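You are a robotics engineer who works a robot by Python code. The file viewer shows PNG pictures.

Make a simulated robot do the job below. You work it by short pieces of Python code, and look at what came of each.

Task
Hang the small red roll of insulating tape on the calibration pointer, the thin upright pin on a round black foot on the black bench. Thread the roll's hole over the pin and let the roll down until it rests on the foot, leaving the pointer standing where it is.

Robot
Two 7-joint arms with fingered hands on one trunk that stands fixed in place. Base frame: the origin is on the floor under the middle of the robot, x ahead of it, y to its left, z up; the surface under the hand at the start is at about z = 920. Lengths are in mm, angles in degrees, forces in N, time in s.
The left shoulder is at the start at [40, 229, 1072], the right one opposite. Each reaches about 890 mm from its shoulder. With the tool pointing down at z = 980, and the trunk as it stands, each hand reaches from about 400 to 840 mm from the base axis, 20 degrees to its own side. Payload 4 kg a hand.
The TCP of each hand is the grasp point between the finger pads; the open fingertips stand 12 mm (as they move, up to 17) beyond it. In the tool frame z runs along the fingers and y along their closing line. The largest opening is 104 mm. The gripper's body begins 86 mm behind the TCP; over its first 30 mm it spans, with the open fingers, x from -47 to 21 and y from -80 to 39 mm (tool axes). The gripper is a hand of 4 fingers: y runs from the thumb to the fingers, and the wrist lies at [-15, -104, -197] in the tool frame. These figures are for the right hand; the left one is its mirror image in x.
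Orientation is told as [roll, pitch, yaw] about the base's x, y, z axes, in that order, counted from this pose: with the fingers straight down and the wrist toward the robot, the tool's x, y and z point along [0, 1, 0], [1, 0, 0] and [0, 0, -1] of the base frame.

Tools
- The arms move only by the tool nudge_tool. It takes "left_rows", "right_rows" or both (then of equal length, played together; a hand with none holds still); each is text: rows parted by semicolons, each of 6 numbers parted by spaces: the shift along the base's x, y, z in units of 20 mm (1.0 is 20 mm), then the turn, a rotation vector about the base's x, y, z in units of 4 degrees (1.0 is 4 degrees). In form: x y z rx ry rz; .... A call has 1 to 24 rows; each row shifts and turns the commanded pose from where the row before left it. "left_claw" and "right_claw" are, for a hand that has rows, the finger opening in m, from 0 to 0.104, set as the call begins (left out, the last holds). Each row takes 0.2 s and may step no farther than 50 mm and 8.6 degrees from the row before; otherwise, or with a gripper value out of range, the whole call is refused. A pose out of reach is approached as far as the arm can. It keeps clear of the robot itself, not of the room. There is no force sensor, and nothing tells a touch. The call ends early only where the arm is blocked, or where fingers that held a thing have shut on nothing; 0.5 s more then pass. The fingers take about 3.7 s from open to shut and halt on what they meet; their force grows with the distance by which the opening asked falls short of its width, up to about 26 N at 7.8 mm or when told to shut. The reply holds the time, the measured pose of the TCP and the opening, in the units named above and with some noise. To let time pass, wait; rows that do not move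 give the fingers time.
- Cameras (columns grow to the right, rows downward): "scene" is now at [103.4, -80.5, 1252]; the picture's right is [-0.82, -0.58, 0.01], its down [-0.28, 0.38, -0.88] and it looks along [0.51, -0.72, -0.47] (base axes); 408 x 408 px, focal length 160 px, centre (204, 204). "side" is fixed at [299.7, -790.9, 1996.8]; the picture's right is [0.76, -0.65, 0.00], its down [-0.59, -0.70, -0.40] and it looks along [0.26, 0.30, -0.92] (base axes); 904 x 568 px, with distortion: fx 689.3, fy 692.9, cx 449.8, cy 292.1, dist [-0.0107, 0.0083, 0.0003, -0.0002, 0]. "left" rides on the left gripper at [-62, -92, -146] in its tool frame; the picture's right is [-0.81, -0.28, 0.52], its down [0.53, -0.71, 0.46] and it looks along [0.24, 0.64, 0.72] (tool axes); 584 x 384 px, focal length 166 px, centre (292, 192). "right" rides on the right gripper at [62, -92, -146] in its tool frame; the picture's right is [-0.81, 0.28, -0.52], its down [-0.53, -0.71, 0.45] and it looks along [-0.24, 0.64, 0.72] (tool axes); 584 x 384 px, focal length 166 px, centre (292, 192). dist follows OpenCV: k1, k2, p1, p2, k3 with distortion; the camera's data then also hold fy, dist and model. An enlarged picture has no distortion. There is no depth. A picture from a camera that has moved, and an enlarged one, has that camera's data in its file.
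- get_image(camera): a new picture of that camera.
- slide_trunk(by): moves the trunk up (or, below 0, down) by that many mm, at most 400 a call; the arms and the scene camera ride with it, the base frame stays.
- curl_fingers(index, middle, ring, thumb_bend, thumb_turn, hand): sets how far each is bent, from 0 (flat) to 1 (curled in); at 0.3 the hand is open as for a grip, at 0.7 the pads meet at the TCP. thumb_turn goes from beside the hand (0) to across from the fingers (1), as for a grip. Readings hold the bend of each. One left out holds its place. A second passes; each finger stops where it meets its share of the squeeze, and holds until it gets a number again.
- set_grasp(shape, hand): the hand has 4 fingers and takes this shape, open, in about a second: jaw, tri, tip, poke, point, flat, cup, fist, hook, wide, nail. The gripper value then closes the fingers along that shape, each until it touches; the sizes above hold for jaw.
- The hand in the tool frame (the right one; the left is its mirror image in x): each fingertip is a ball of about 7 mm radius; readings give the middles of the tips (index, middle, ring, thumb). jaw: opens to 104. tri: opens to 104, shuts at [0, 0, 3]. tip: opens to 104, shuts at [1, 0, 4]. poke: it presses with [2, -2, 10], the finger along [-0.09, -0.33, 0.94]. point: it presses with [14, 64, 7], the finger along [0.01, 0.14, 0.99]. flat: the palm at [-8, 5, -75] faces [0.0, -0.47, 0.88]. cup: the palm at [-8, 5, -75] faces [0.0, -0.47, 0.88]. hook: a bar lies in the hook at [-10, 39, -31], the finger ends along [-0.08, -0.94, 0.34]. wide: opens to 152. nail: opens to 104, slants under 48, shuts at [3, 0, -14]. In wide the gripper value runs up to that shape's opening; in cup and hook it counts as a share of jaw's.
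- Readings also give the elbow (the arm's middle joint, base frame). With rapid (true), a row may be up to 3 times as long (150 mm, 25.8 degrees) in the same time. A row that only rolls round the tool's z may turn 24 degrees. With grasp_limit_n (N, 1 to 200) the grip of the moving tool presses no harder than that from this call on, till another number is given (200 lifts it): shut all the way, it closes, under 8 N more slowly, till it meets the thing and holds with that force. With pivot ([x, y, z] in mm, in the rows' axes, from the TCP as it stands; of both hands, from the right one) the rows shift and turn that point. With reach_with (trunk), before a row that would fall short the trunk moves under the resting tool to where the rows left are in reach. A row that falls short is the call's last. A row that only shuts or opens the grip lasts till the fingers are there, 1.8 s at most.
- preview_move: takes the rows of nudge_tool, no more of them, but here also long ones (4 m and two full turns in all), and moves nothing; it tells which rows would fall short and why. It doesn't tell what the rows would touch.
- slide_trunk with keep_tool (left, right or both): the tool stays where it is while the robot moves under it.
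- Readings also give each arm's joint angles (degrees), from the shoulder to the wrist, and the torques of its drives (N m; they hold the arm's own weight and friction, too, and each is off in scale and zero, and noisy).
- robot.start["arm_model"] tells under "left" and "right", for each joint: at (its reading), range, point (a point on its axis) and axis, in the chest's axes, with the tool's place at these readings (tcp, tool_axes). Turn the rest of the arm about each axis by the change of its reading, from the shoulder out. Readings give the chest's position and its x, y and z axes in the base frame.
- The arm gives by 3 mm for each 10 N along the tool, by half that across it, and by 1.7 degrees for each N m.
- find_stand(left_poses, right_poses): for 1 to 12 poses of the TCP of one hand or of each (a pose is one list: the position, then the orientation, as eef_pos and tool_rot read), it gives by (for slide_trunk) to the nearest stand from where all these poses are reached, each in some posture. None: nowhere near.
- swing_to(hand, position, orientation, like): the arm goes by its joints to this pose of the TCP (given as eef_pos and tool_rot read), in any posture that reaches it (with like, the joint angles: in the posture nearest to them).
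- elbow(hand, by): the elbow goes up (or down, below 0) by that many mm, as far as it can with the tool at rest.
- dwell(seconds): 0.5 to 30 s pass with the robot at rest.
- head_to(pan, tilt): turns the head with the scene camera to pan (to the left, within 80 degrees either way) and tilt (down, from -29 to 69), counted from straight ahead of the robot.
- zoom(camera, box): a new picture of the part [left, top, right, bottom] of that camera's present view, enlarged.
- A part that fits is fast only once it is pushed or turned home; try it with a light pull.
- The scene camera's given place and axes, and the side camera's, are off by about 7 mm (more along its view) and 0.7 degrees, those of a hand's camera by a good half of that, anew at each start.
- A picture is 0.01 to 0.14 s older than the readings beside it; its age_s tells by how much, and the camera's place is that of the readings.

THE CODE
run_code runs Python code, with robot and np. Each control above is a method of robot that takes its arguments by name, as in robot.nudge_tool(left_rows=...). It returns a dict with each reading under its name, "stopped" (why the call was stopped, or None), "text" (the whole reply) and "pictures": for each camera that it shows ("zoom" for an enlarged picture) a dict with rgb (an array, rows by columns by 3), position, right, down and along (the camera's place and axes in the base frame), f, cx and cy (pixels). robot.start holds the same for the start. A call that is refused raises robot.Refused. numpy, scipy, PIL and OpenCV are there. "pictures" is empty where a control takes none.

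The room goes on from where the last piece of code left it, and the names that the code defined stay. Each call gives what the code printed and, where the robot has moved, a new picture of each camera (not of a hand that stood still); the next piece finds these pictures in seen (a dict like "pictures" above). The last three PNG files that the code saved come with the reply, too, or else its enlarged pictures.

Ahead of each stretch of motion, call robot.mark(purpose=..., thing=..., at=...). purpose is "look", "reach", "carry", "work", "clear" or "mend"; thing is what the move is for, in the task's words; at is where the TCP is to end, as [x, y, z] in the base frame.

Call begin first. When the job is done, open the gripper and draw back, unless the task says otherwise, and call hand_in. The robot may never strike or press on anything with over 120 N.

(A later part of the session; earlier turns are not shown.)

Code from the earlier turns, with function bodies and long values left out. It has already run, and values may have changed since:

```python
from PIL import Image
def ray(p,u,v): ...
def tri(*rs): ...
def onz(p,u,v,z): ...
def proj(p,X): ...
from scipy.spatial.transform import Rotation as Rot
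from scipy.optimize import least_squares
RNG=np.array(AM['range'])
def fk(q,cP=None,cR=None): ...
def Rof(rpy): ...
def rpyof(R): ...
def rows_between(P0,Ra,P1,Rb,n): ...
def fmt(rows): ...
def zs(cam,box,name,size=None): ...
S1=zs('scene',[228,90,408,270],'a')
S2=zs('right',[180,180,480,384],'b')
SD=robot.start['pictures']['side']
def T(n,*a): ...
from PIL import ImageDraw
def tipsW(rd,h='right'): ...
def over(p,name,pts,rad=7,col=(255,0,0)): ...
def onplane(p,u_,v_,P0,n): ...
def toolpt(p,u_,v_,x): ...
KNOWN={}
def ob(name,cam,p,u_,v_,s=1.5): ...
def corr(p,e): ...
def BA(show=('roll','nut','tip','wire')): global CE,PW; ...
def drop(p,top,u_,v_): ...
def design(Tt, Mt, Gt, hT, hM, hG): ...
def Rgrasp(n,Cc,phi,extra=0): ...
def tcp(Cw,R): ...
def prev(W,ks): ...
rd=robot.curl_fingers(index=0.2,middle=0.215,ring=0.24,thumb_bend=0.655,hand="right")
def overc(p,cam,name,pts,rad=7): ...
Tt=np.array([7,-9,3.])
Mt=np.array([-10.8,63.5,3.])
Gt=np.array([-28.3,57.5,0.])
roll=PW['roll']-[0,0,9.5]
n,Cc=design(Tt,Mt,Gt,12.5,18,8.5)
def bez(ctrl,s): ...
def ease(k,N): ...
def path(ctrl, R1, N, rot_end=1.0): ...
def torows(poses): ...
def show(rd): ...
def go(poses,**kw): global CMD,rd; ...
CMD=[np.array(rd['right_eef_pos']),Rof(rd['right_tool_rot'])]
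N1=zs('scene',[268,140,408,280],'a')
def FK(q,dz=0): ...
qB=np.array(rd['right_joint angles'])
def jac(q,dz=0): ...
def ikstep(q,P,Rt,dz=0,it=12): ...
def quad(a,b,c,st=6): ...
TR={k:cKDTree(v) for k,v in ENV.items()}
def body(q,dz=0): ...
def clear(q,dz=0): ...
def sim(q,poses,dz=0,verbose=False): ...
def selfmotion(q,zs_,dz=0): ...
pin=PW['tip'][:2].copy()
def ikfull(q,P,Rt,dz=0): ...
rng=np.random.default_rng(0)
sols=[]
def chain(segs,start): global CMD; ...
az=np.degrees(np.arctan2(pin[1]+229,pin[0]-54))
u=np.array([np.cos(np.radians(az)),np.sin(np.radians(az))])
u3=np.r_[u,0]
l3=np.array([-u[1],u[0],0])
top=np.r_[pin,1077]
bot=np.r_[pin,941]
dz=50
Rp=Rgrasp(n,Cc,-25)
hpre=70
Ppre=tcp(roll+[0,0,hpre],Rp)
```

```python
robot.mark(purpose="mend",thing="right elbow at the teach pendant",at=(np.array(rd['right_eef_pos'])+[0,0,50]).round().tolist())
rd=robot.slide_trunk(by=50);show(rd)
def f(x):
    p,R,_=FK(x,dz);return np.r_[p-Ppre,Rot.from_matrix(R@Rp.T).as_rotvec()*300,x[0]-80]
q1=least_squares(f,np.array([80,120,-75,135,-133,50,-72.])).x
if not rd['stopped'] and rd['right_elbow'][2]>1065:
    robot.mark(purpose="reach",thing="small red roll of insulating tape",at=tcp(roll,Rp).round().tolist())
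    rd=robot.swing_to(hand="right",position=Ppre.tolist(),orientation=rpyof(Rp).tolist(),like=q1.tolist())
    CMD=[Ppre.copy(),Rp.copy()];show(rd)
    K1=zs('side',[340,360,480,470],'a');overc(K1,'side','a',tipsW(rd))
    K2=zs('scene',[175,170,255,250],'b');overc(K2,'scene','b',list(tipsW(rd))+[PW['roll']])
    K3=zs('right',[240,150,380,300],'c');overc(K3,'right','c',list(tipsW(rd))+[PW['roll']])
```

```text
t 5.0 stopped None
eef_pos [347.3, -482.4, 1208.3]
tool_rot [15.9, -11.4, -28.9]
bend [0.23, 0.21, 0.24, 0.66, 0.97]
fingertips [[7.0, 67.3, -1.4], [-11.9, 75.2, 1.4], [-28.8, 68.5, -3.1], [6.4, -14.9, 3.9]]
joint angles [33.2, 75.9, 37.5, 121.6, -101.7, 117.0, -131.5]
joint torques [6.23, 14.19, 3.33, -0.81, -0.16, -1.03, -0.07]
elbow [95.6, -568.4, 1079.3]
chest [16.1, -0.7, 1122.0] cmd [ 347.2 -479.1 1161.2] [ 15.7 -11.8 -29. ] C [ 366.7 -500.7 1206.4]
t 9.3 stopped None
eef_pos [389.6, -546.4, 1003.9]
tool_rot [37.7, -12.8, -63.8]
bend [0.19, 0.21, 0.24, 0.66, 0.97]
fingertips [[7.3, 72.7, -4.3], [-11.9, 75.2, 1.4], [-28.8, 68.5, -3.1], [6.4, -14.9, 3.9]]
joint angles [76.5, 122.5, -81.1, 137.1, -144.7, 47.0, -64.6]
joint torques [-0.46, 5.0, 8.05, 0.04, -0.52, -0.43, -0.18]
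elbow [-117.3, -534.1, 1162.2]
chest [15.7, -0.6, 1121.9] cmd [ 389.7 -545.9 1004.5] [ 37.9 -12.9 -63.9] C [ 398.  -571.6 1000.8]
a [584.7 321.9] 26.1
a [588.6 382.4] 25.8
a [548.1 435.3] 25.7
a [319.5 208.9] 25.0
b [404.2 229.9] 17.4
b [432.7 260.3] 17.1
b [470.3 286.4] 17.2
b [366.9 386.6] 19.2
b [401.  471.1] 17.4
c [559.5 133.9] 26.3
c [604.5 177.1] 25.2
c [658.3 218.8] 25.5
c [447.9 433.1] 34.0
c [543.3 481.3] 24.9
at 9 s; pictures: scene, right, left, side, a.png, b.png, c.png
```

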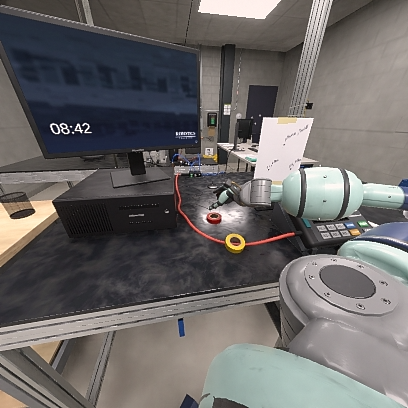

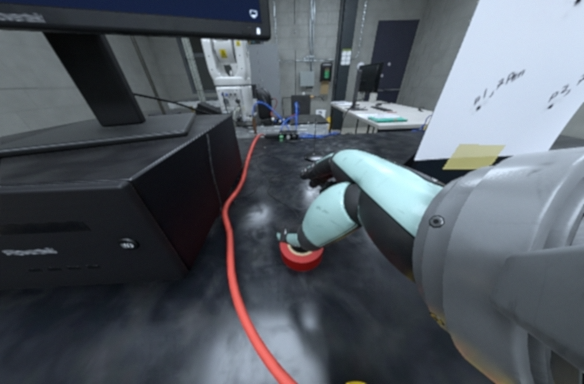

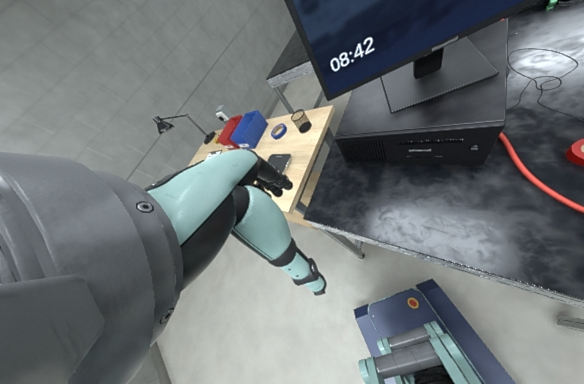

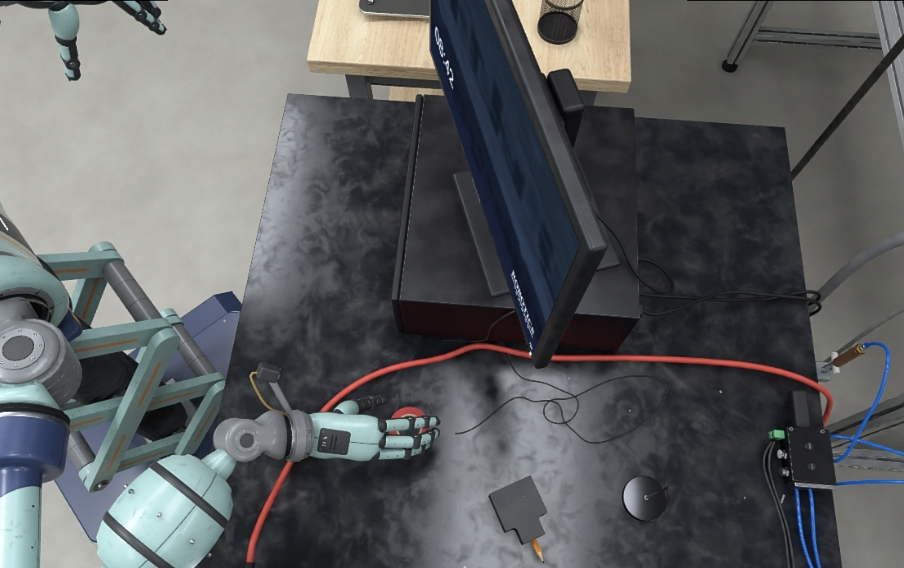

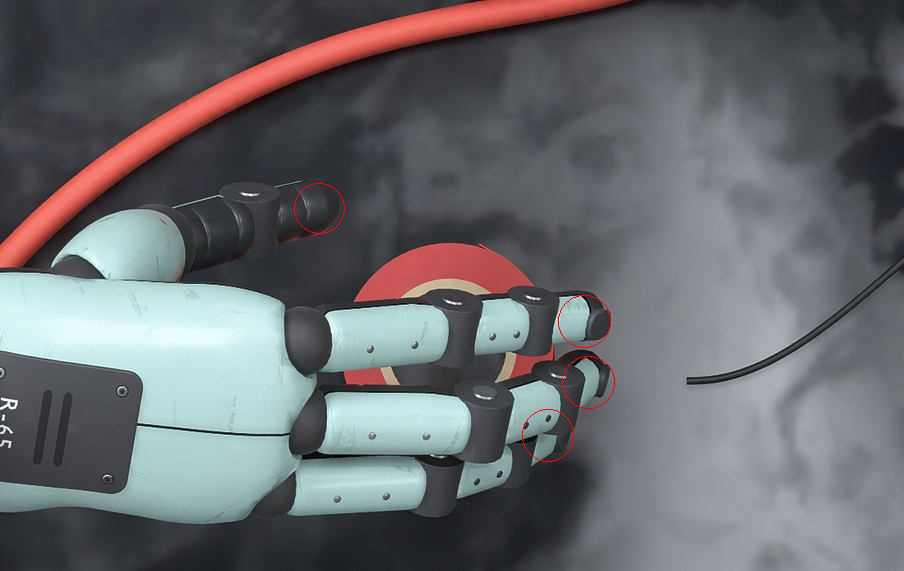

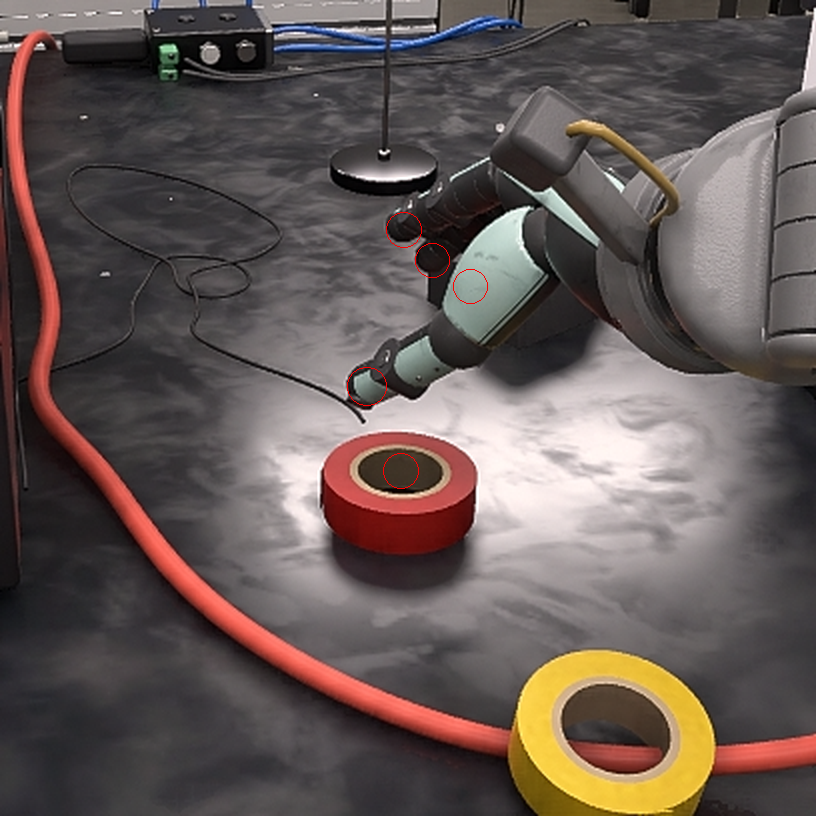

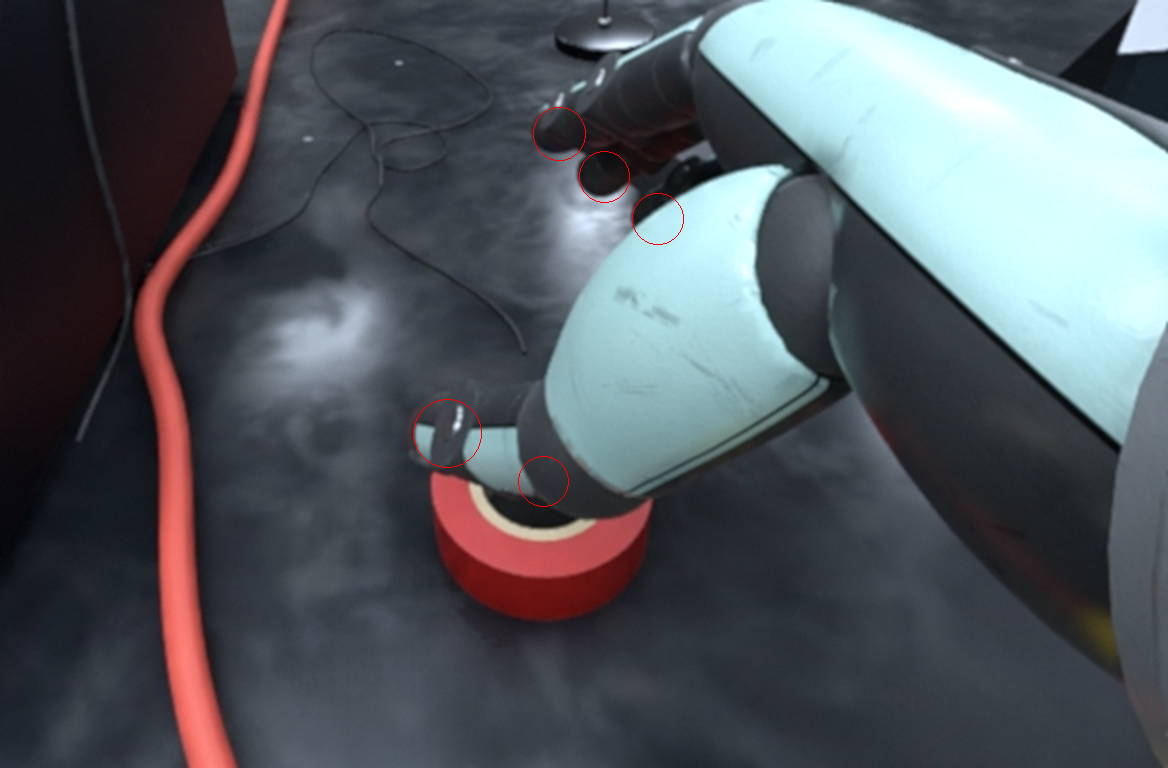

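```python
tw=tipsW(rd)
for i,nm in enumerate(('I2','M2','G2','T2')): KNOWN[nm]=(tw[i],0.7)
ob('T2','side',K1,315,206,3);ob('I2','side',K1,585,319,3);ob('M2','side',K1,583,376,3)
ob('T2','scene',K2,365,388,2);ob('I2','scene',K2,402,227,2);ob('M2','scene',K2,433,259,2)
ob('roll','scene',K2,400,469,1.5);ob('wire','scene',K2,363,421,1.5);ob('nut','scene',K2,384.5,152,1.5)
ob('wire','right',K3,524,352,3);ob('nut','right',K3,605,18,3);ob('I2','right',K3,561,127,3);ob('M2','right',K3,603,172,3)
BA()
def circ(c,r,nv=(0,0,1),N=72):
    nv=np.array(nv,float);nv/=np.linalg.norm(nv);a=np.cross(nv,[0,1,0]);a/=np.linalg.norm(a);b=np.cross(nv,a)
    return [np.array(c)+r*(a*np.cos(t)+b*np.sin(t)) for t in np.linspace(0,2*np.pi,N,endpoint=False)]
def draw(p,cam,name,balls=(),dots=()):
    q=corr(p,CE[cam]);im=Image.fromarray(p['rgb']);d=ImageDraw.Draw(im)
    for X in balls:
        c=proj(q,X);r=7*q['f']/((X-q['position'])@q['along']);d.ellipse([c[0]-r,c[1]-r,c[0]+r,c[1]+r],outline=(255,255,0))
    for X in dots:
        c=proj(q,X);d.ellipse([c[0]-1,c[1]-1,c[0]+1,c[1]+1],fill=(0,255,0))
    im.save(name+'.png')
def rolldots(c,nv=(0,0,1)):
    nv=np.array(nv,float);return circ(c+9.5*nv,31,nv)+circ(c-9.5*nv,31,nv)+circ(c+9.5*nv,17.15,nv,36)
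roll=PW['roll']-[0,0,9.5]
Cw=np.array(rd['right_eef_pos'])+Rof(rd['right_tool_rot'])@Cc
draw(K3,'right','c',tw,rolldots(roll)+[PW['wire'],PW['nut']])
draw(K1,'side','a',tw,rolldots(Cw)+[Cw+[0,0,h] for h in range(0,120,10)])
N4=zs('scene',[268,170,408,290],'b')
n1=corr(N1,CE['scene']);s1=corr(S1,CE['scene'])
ce,_=tri(ray(s1,322,592),ray(corr(SD,CE['side']),251,562));cf,_=tri(ray(s1,199,540),ray(corr(S2,CE['right']),507,601))
draw(N4,'scene','b',(),[ce,cf,onz(n1,700,553,925)])
```

```text
scene [-2.85, 1.8, 13.57, 0.02, -0.01, 0.07] [1.24, 1.62, 0.77, 0.15, 0.12, 0.16]
side [-0.39, -4.0, 10.72, -0.3, -0.21, -0.08] [2.84, 2.2, 2.08, 0.13, 0.17, 0.15]
right [-1.62, 0.93, -1.34, 0.28, 0.29, 0.4] [0.77, 0.74, 1.61, 0.1, 0.13, 0.19]
nut [ 600.9 -878.1  936. ] [1.2 1.2 1.3]
roll [ 398.4 -572.5  940.1] [0.6 0.6 0.7]
tip [ 600.9 -878.1 1051.7] [1.2 1.2 1.2]
wire [ 448.2 -622.3  921.8] [0.6 0.7 0.8]
big [('nut', 'right', [-2.0, 0.1]), ('b5', 'scene', [-2.1, 0.1])]
at 9 s; pictures: c.png, a.png, b.png
```

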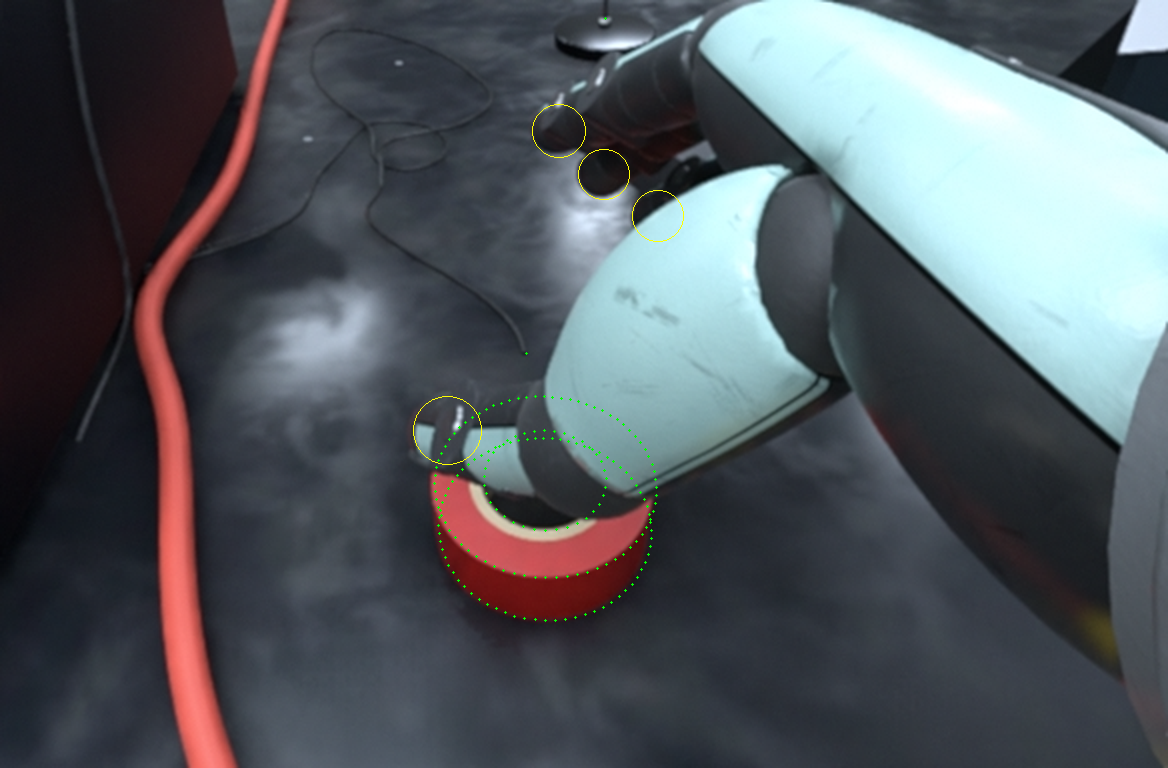

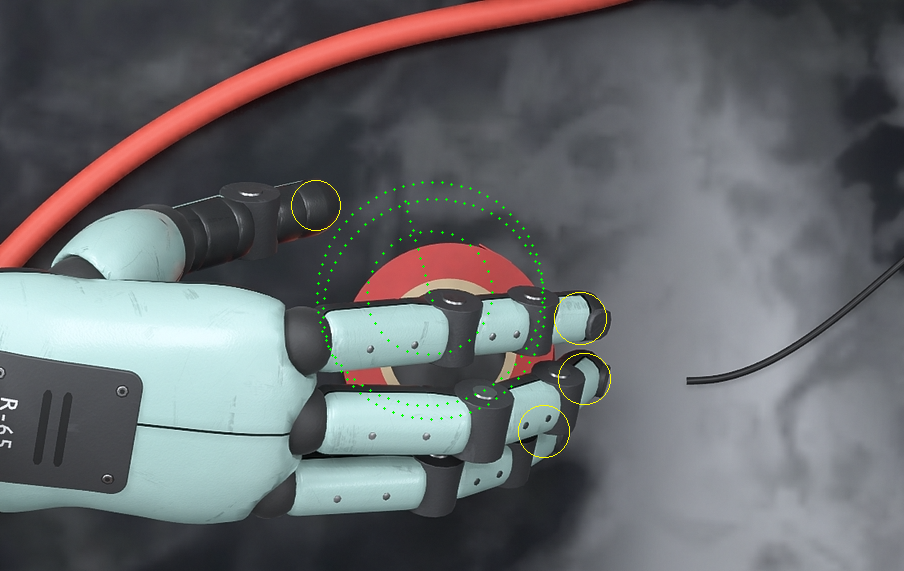

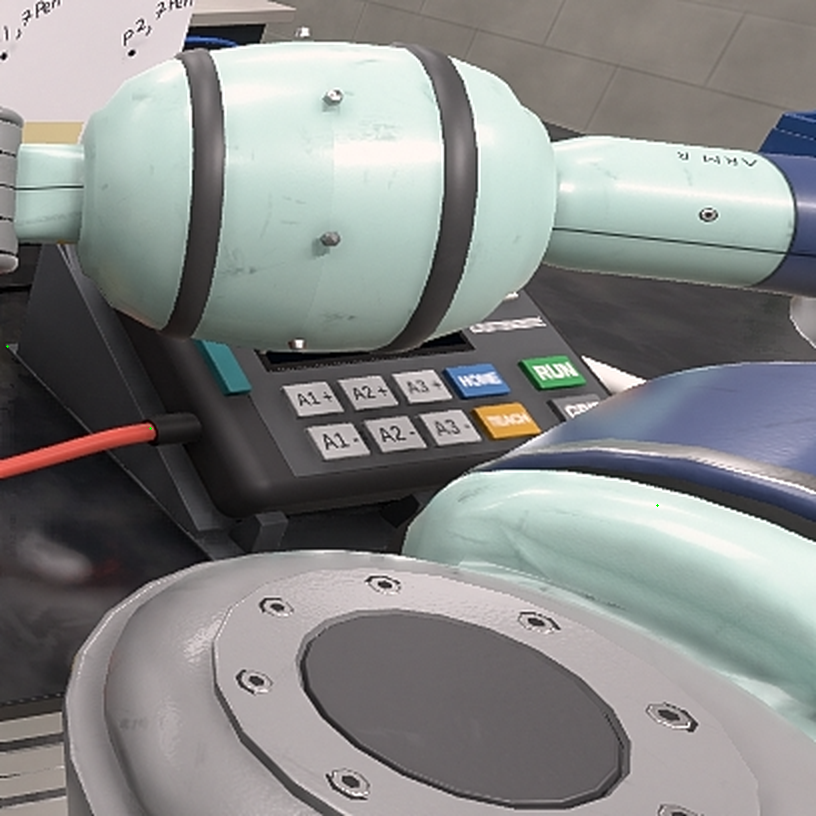

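```python
e1w=Rp@((Mt+Gt)/2-Tt);e1w[2]=0;e1w/=np.linalg.norm(e1w)
tgt=roll-1.2*e1w+[0.5,0.4,0.5]
ps=path([tgt],Rp,7)
qn=np.array(rd['right_joint angles']);q2,me,w=sim(qn,ps,dz);print(q2,FK(q2,dz)[2][3],me,w)
if min(v[0] for v in w.values())>12:
    robot.mark(purpose="reach",thing="small red roll of insulating tape",at=ps[-1][0].round().tolist())
    go(ps)
    tw=tipsW(rd);print(tw-roll,np.linalg.norm((tw-roll)[:,:2],axis=1))
    K1=zs('side',[350,385,470,470],'a');draw(K1,'side','a',tw,rolldots(roll)[:72])
    K2=zs('scene',[190,190,240,240],'b');draw(K2,'scene','b',tw)
    K3=zs('right',[255,150,365,260],'c');draw(K3,'right','c',tw,rolldots(roll)[:72])
```

```text
[  80.2  119.2  -97.6  135.5 -163.2   45.3  -53.6] [ -86.4 -544.3 1142.1] 0.1 {'yellow': (18, 'palm'), 'table': (44, 'palm')}
max step 13.223208843498991 2.257575439853145e-15
t 11.1 stopped None
eef_pos [390.7, -544.3, 934.4]
tool_rot [37.8, -13.0, -63.6]
bend [0.19, 0.21, 0.24, 0.66, 0.97]
fingertips [[7.3, 72.7, -4.3], [-11.9, 75.2, 1.4], [-28.8, 68.5, -3.1], [6.4, -14.9, 3.9]]
joint angles [79.5, 119.3, -97.5, 135.7, -163.9, 45.0, -53.1]
joint torques [0.57, 3.82, 7.69, 1.01, -0.54, -0.34, -0.13]
elbow [-100.0, -542.2, 1142.4]
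chest [15.9, -0.5, 1122.2] cmd [ 390.3 -545.7  934.3] [ 37.9 -12.9 -63.9] C [ 399.2 -569.5  931.3]
[[ 25.8 -32.3  27.8]
 [ 18.  -42.9  12.5]
 [  1.4 -45.6   4.4]
 [ -7.6  44.7   1.2]] [41.3 46.6 45.6 45.3]
at 11 s; pictures: scene, right, side, a.png, b.png, c.png
```

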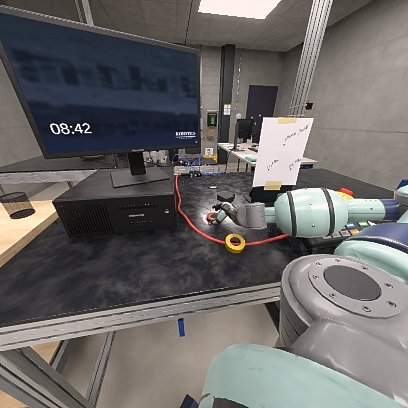

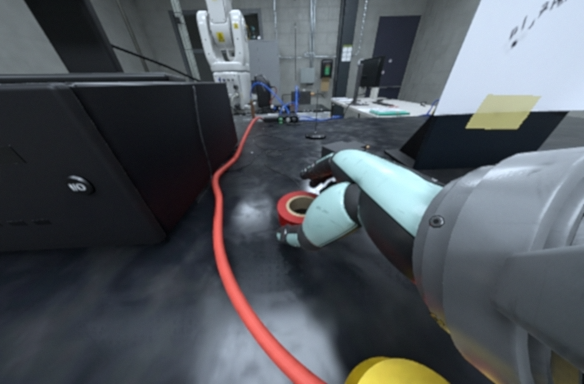

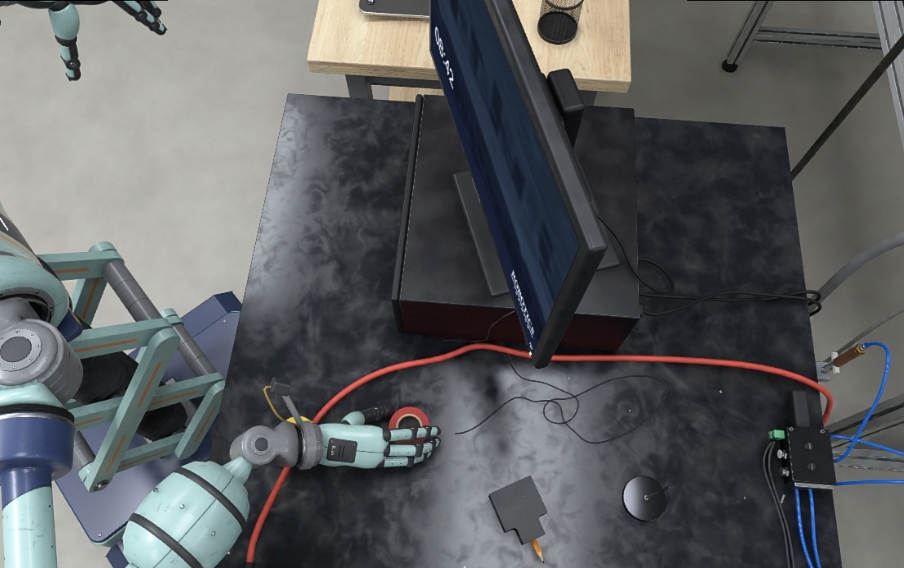

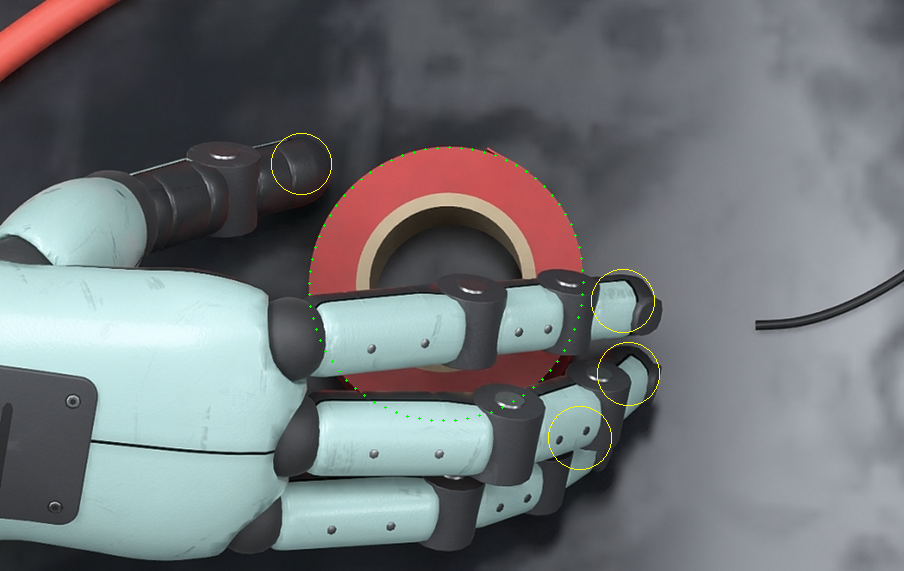

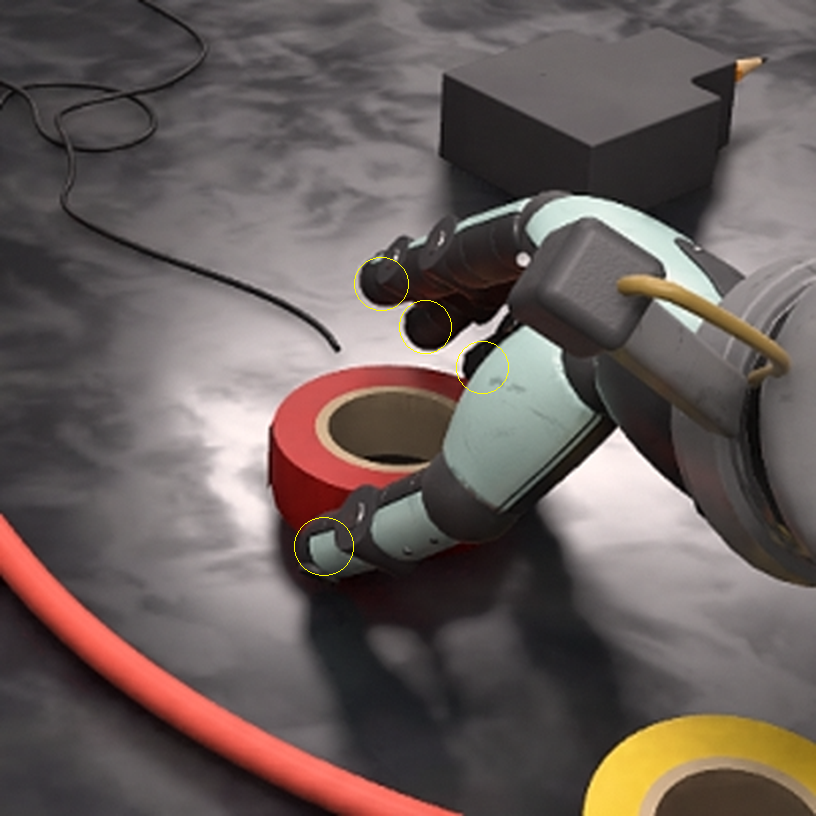

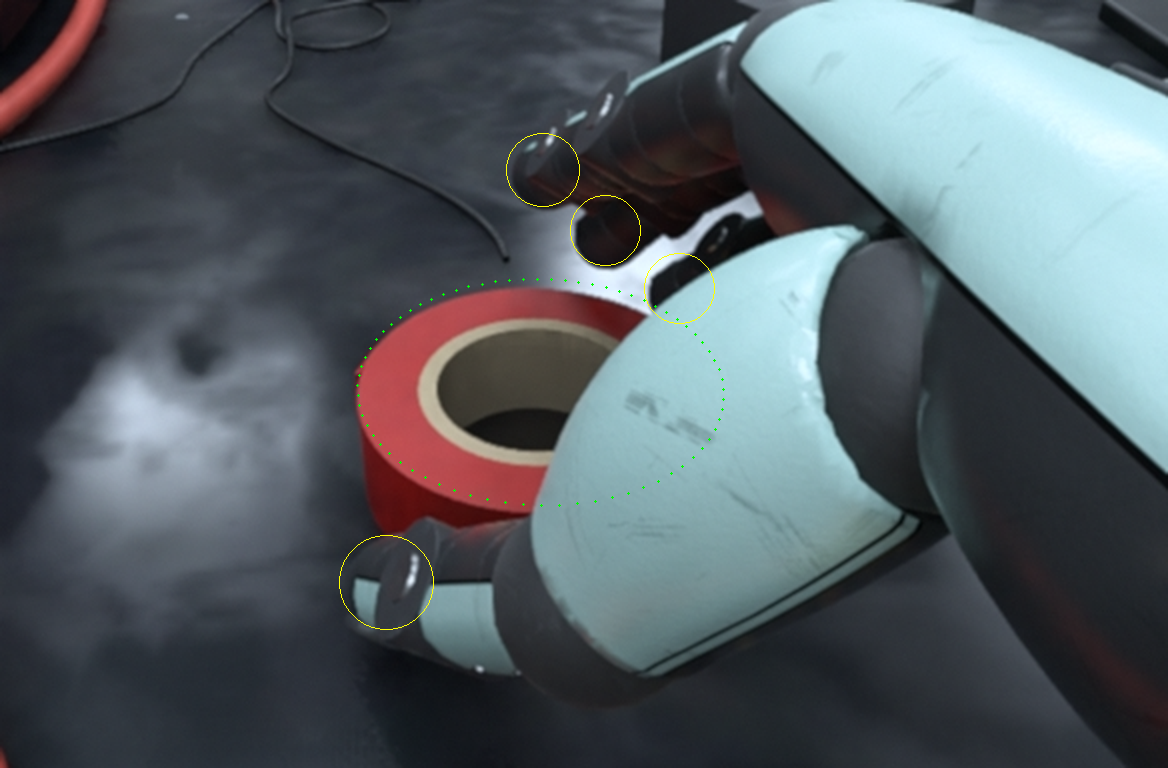

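```python
tgt=roll+[0.2,0.2,-1.0]
ps=path([tgt],Rp,1)
robot.mark(purpose="reach",thing="small red roll of insulating tape",at=ps[-1][0].round().tolist())
go(ps,grasp_limit_n=12)
rd=robot.curl_fingers(index=0.05,middle=0.33,ring=0.36,thumb_bend=0.75,hand="right");show(rd)
tw=tipsW(rd);print(tw-roll,np.linalg.norm((tw-roll)[:,:2],axis=1))
K1=zs('side',[350,385,470,470],'a');draw(K1,'side','a',tw,rolldots(roll)[:72])
K2=zs('scene',[190,190,240,240],'b');draw(K2,'scene','b',tw)
K3=zs('right',[255,150,365,260],'c');draw(K3,'right','c',tw,rolldots(roll)[:72])
```

```text
max step 2.0447304298138285 0.0
t 11.8 stopped None
eef_pos [389.6, -546.5, 932.6]
tool_rot [37.8, -12.9, -63.6]
bend [0.19, 0.21, 0.24, 0.66, 0.97]
fingertips [[7.3, 72.7, -4.3], [-11.9, 75.2, 1.4], [-28.8, 68.5, -3.1], [6.4, -14.9, 3.9]]
joint angles [79.5, 119.3, -97.6, 135.4, -163.9, 44.7, -53.1]
joint torques [-0.01, 4.16, 7.42, 0.96, -0.65, -0.35, -0.11]
elbow [-100.0, -542.2, 1142.4]
chest [15.8, -0.5, 1122.2] cmd [ 390.2 -547.1  932.8] [ 37.9 -12.9 -63.9] C [ 398.1 -571.7  929.5]
t 13.0 stopped None
eef_pos [389.6, -546.3, 932.9]
tool_rot [37.8, -13.0, -63.6]
bend [0.17, 0.26, 0.31, 0.78, 0.98]
fingertips [[8.9, 75.1, -5.5], [-11.3, 65.8, 4.4], [-28.6, 59.4, -0.3], [7.2, -2.0, 1.0]]
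joint angles [79.5, 119.3, -97.6, 135.4, -164.0, 44.7, -53.1]
joint torques [0.35, 4.49, 7.29, 1.18, -0.51, -0.12, -0.11]
elbow [-100.0, -542.2, 1142.4]
chest [15.8, -0.4, 1122.2] cmd [ 390.2 -547.1  932.8] [ 37.9 -12.9 -63.9] C [ 398.1 -571.5  929.8]
[[ 26.  -35.7  28.7]
 [ 15.1 -36.1   6.9]
 [ -1.8 -39.3  -1.2]
 [ -4.4  31.5   5.3]] [44.2 39.1 39.3 31.8]
at 13 s; pictures: scene, right, side, a.png, b.png, c.png
```

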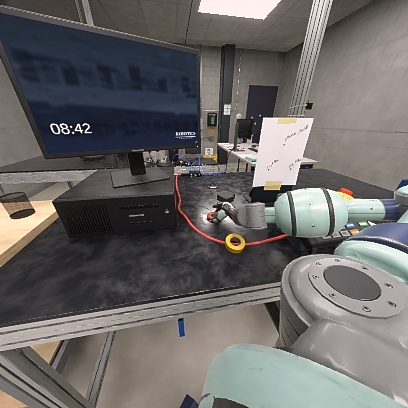

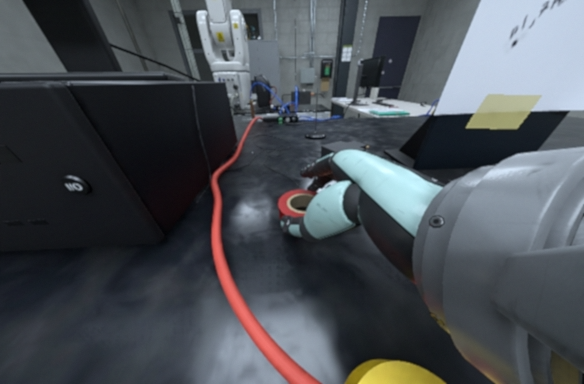

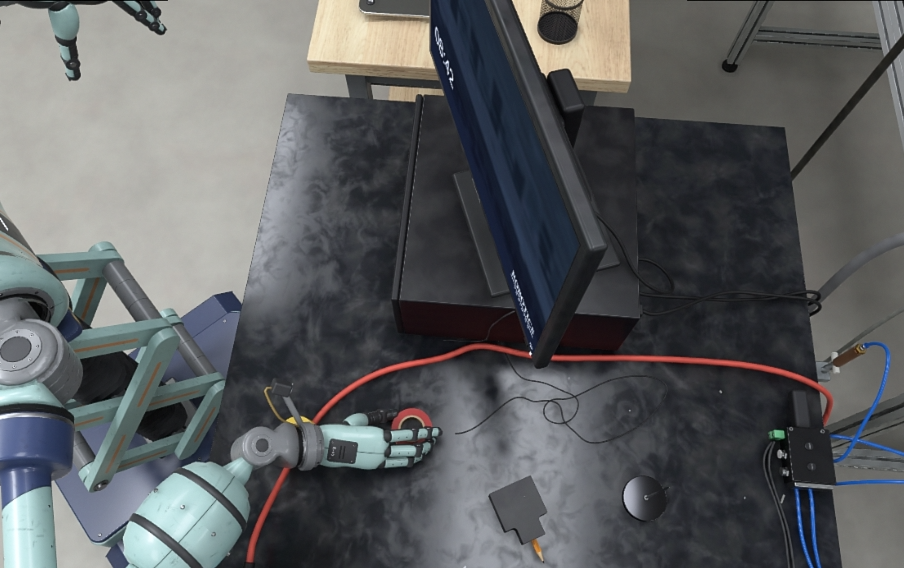

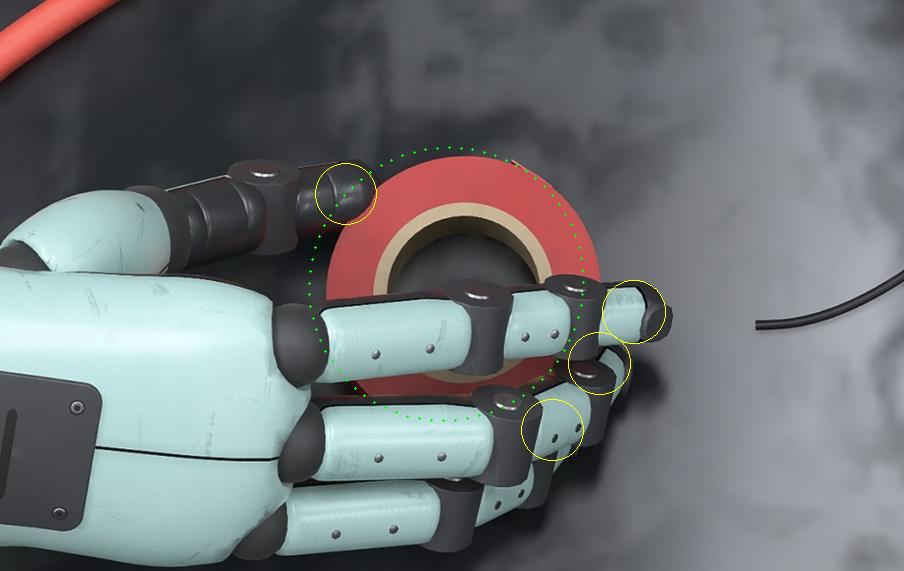

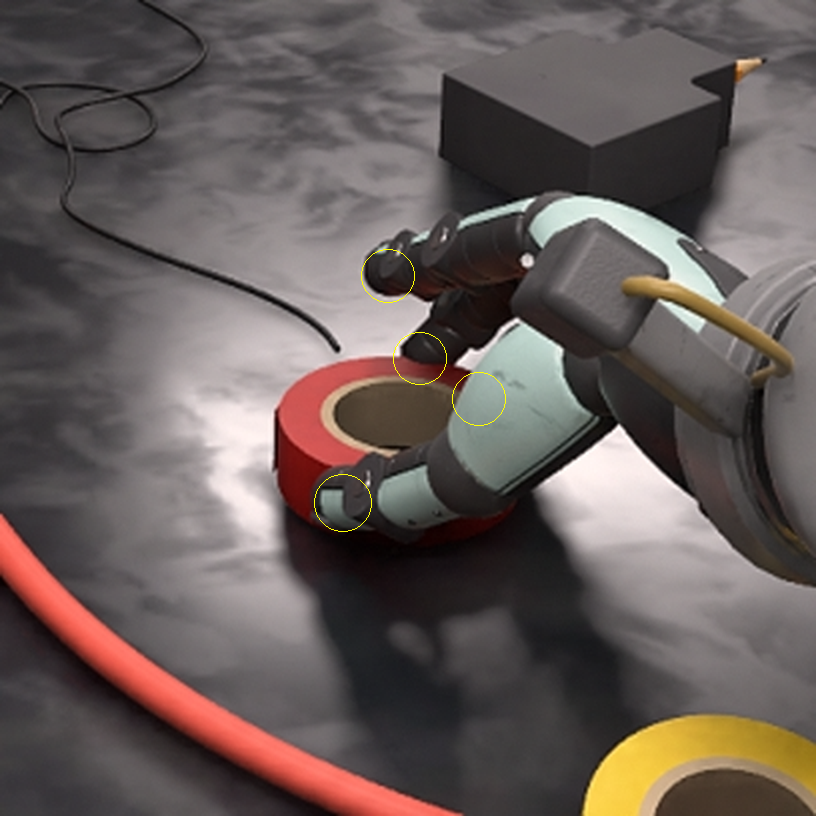

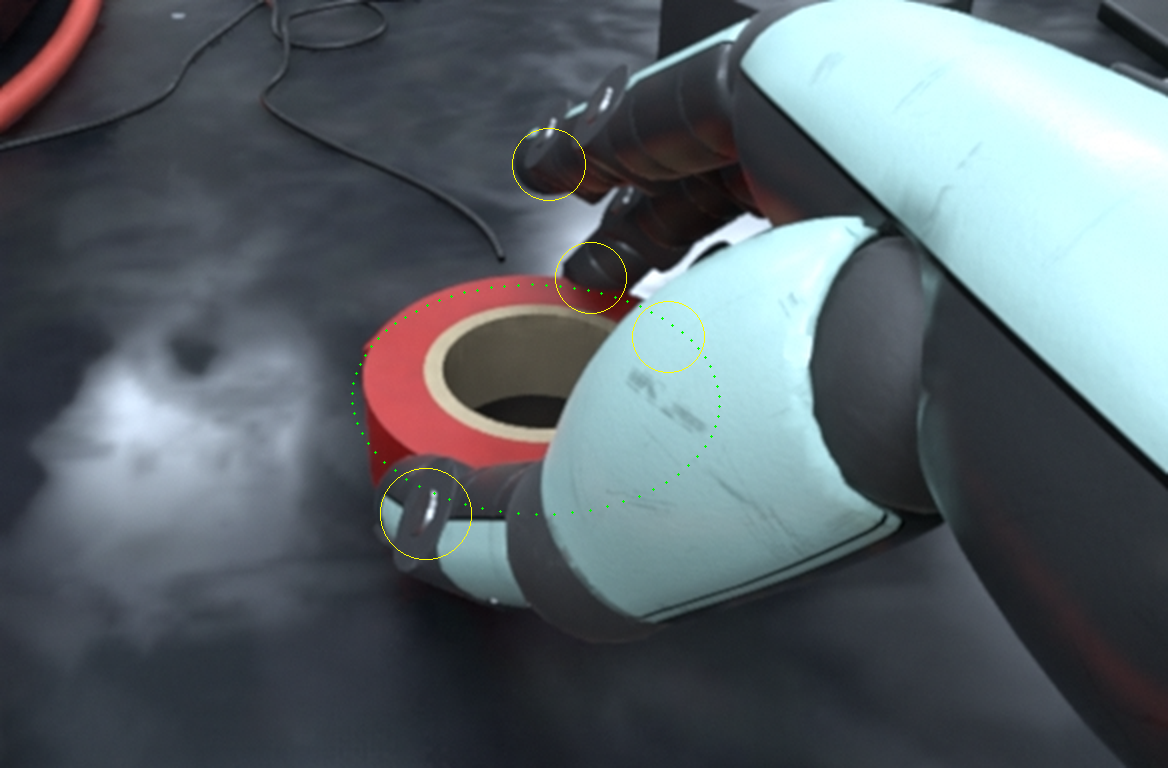

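```python
import cv2
from scipy.spatial import ConvexHull
def redpts(p):
    im=cv2.GaussianBlur(p['rgb'].astype(np.float32),(0,0),1.0);R_,G_,B_=im[...,0],im[...,1],im[...,2]
    red=((R_-G_)/(R_+10)>0.33)&(R_>45)
    beige=(R_>110)&(G_>95)&(R_-B_>18)&((R_-G_)/(R_+10)<0.2)
    cs,_=cv2.findContours(red.astype(np.uint8),cv2.RETR_LIST,cv2.CHAIN_APPROX_NONE)
    P=np.concatenate([c[:,0] for c in cs if len(c)>40])[::4]
    nb=cv2.dilate(beige.astype(np.uint8),np.ones((9,9),np.uint8))[P[:,1],P[:,0]]>0
    return P[nb]+0.5,P[~nb]+0.5
def projN(q,X):
    r=np.array(X)-q['position'];z=r@q['along'];return np.c_[q['cx']+q['f']*(r@q['right'])/z,q['cy']+q['f']*(r@q['down'])/z]
def hulld(uv,P):
    eq=ConvexHull(uv).equations;return (P@eq[:,:2].T+eq[:,2]).max(1)
def fitroll(pics,c0,n0=(0,0,1)):
    data=[(corr(p,CE[c]),)+redpts(p) for p,c in pics]
    def res(x,sel=None):
        c=x[:3];nv=np.array([x[3],x[4],1]);nv/=np.linalg.norm(nv);out=[]
        for i,(q,Pi,Po) in enumerate(data):
            s=((c-q['position'])@q['along'])/q['f'];o=x[5+2*i:7+2*i]
            out.append(hulld(projN(q,circ(c+9.5*nv,20.35,nv))+o/s,Pi)*s)
            out.append(hulld(projN(q,circ(c+9.5*nv,30.9,nv)+circ(c-9.5*nv,30.9,nv))+o/s,Po)*s)
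        r=np.concatenate(out)
        return r if sel is None else np.r_[r[sel],x[5:]*0.3]
    x=np.r_[c0,n0[0]/n0[2],n0[1]/n0[2],np.zeros(2*len(data))]
    for th in (6,2.5,0.8):
        sel=np.abs(res(x))<th
        x=least_squares(res,x,args=(sel,),loss='cauchy',f_scale=th/4,x_scale=[1,1,1,.03,.03]+[1]*(2*len(data))).x
    nv=np.array([x[3],x[4],1]);nv/=np.linalg.norm(nv)
    print('fit',x[:3],np.degrees(nv[:2]),'offs',x[5:],'pts',sel.sum(),'rms',res(x)[sel].std().round(2))
    return x[:3],nv
c,nv=fitroll([(K1,'side'),(K2,'scene'),(K3,'right')],roll+[1.5,-4,1])
Pm=np.array(rd['right_eef_pos']);Rm=Rof(rd['right_tool_rot'])
print('in tool',Rm.T@(c-Pm),(Rm.T@nv).round(3).tolist(),'plan',Cc,n.round(3).tolist())
draw(K3,'right','c',(),rolldots(c,nv));draw(K1,'side','a',(),rolldots(c,nv)+[c+[0,0,h] for h in range(0,120,10)])
pin=PW['tip'][:2].copy();top=np.r_[pin,1076];bot=np.r_[pin,940]
Cc=Rm.T@(c-Pm);nroll=Rm.T@nv
Rq=Rot.from_euler('z',az+10+25,degrees=True).as_matrix()@Rp
print('roll normal at pin',np.degrees((Rq@nroll)@u3),np.degrees((Rq@nroll)@l3))
Rq=Rot.from_rotvec(-l3*np.radians(3)).as_matrix()@Rq
print('roll normal at pin',np.degrees((Rq@nroll)@u3),np.degrees((Rq@nroll)@l3))
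ps2=chain([([c+[0,0,110],top-u3*130-l3*25+[0,0,8],top],Rq,20),([bot],Rq,6)],CMD)
sim(np.array(rd['right_joint angles']),ps2,dz,True)
```

```text
fit [ 400.1 -576.5  931.3] [ 0.4 -1.2] offs [-0.1 -0.1  0.2  0.  -0.3  0.2] pts 401 rms 0.25
in tool [-8.5 30.5  4.4] [0.592, 0.246, -0.767] plan [-8.3 25.   4.8] [0.598, 0.223, -0.77]
roll normal at pin 1.1104540751418923 -0.8638526576430341
roll normal at pin -1.888793033381973 -0.8638526576430317
1 [  79.2  119.4  -95.9  135.6 -162.    45.5  -53.9] [ -86.8 -543.9 1145.5] 0.0 {'yellow': (24, 'palm')}
2 [  78.8  119.6  -93.6  135.9 -159.7   46.3  -55.1] [ -87.6 -543.3 1147.9] 0.0 {'yellow': (33, 'palm')}
3 [  78.3  119.7  -90.9  135.7 -156.8   47.1  -56.6] [ -87.7 -543.  1150.6] 0.0 {'yellow': (44, 'palm')}
4 [  77.8  119.6  -87.9  135.  -153.4   47.7  -58.5] [ -86.6 -543.2 1153.3] 0.0 {}
5 [  77.3  119.3  -84.7  133.5 -149.9   48.2  -60.7] [ -83.9 -544.1 1155.8] 0.0 {}
6 [  76.7  118.5  -81.6  131.  -146.3   48.5  -63.3] [ -79.1 -546.  1157.8] 0.0 {}
7 [  76.1  117.2  -78.6  127.6 -142.9   48.5  -66.1] [ -71.7 -548.8 1159. ] 0.0 {}
8 [  75.4  115.4  -75.9  123.2 -139.7   48.3  -69.3] [ -61.5 -552.6 1159.2] 0.0 {}
9 [  74.8  113.1  -73.5  117.9 -136.8   48.   -72.9] [ -48.3 -557.1 1158.2] 0.0 {}
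10 [  74.2  110.2  -71.3  111.8 -134.3   47.6  -76.7] [ -32.1 -562.  1155.7] 0.0 {}
11 [  73.8  106.9  -69.3  105.1 -132.1   47.2  -80.9] [ -12.9 -566.7 1151.6] 0.0 {}
12 [  73.5  103.   -67.4   97.8 -130.2   46.8  -85.4] [   8.9 -570.7 1146.2] 0.0 {}
13 [  73.7   98.8  -65.6   90.2 -128.8   46.4  -90.1] [  32.9 -573.4 1139.6] 0.0 {}
14 [  74.2   94.3  -63.9   82.4 -127.8   46.1  -94.9] [  58.5 -574.3 1132.6] 0.0 {}
15 [  75.2   89.7  -62.5   74.5 -127.2   45.7  -99.7] [  84.9 -573.1 1126. ] 0.0 {}
16 [  76.6   85.1  -61.2   66.7 -127.    45.2 -104.4] [ 111.3 -569.7 1120.7] 0.0 {'mon': (33, 'cam')}
17 [  78.4   80.7  -60.3   59.1 -127.    44.5 -108.9] [ 136.5 -564.4 1117.4] 0.0 {'mon': (24, 'cam')}
18 [  80.4   76.7  -59.6   52.1 -127.1   43.6 -113. ] [ 159.5 -557.8 1116.5] 0.0 {'mon': (21, 'cam')}
19 [  82.3   73.2  -59.1   45.9 -127.2   42.5 -116.6] [ 179.1 -550.9 1117.4] 0.1 {'mon': (23, 'cam')}
20 [  84.    70.4  -58.8   40.8 -127.1   41.6 -119.6] [ 194.3 -544.6 1119.4] 0.0 {'mon': (23, 'cam')}
21 [  81.7   71.   -59.2   41.7 -126.7   40.  -117.9] [ 190.9 -546.  1114. ] 0.0 {'mon': (23, 'cam')}
22 [  78.    71.7  -59.8   42.6 -126.3   37.2 -115.1] [ 186.5 -547.6 1105.7] 0.0 {'mon': (27, 'cam')}
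23 [  73.9   72.1  -60.6   43.  -126.1   33.7 -111.9] [ 183.4 -548.3 1096.3] 0.0 {'mon': (44, 'cam')}
24 [  70.2   71.8  -61.4   42.5 -126.2   30.2 -109. ] [ 183.  -547.6 1087. ] 0.0 {}
25 [  67.3   71.2  -62.    41.5 -126.4   27.3 -106.8] [ 184.6 -546.1 1079. ] 0.0 {}
26 [  65.8   70.6  -62.3   40.5 -126.5   25.5 -105.7] [ 186.4 -544.6 1073.9] 0.0 {'block': (32, 'palm')}
at 13 s; pictures: c.png, a.png
```

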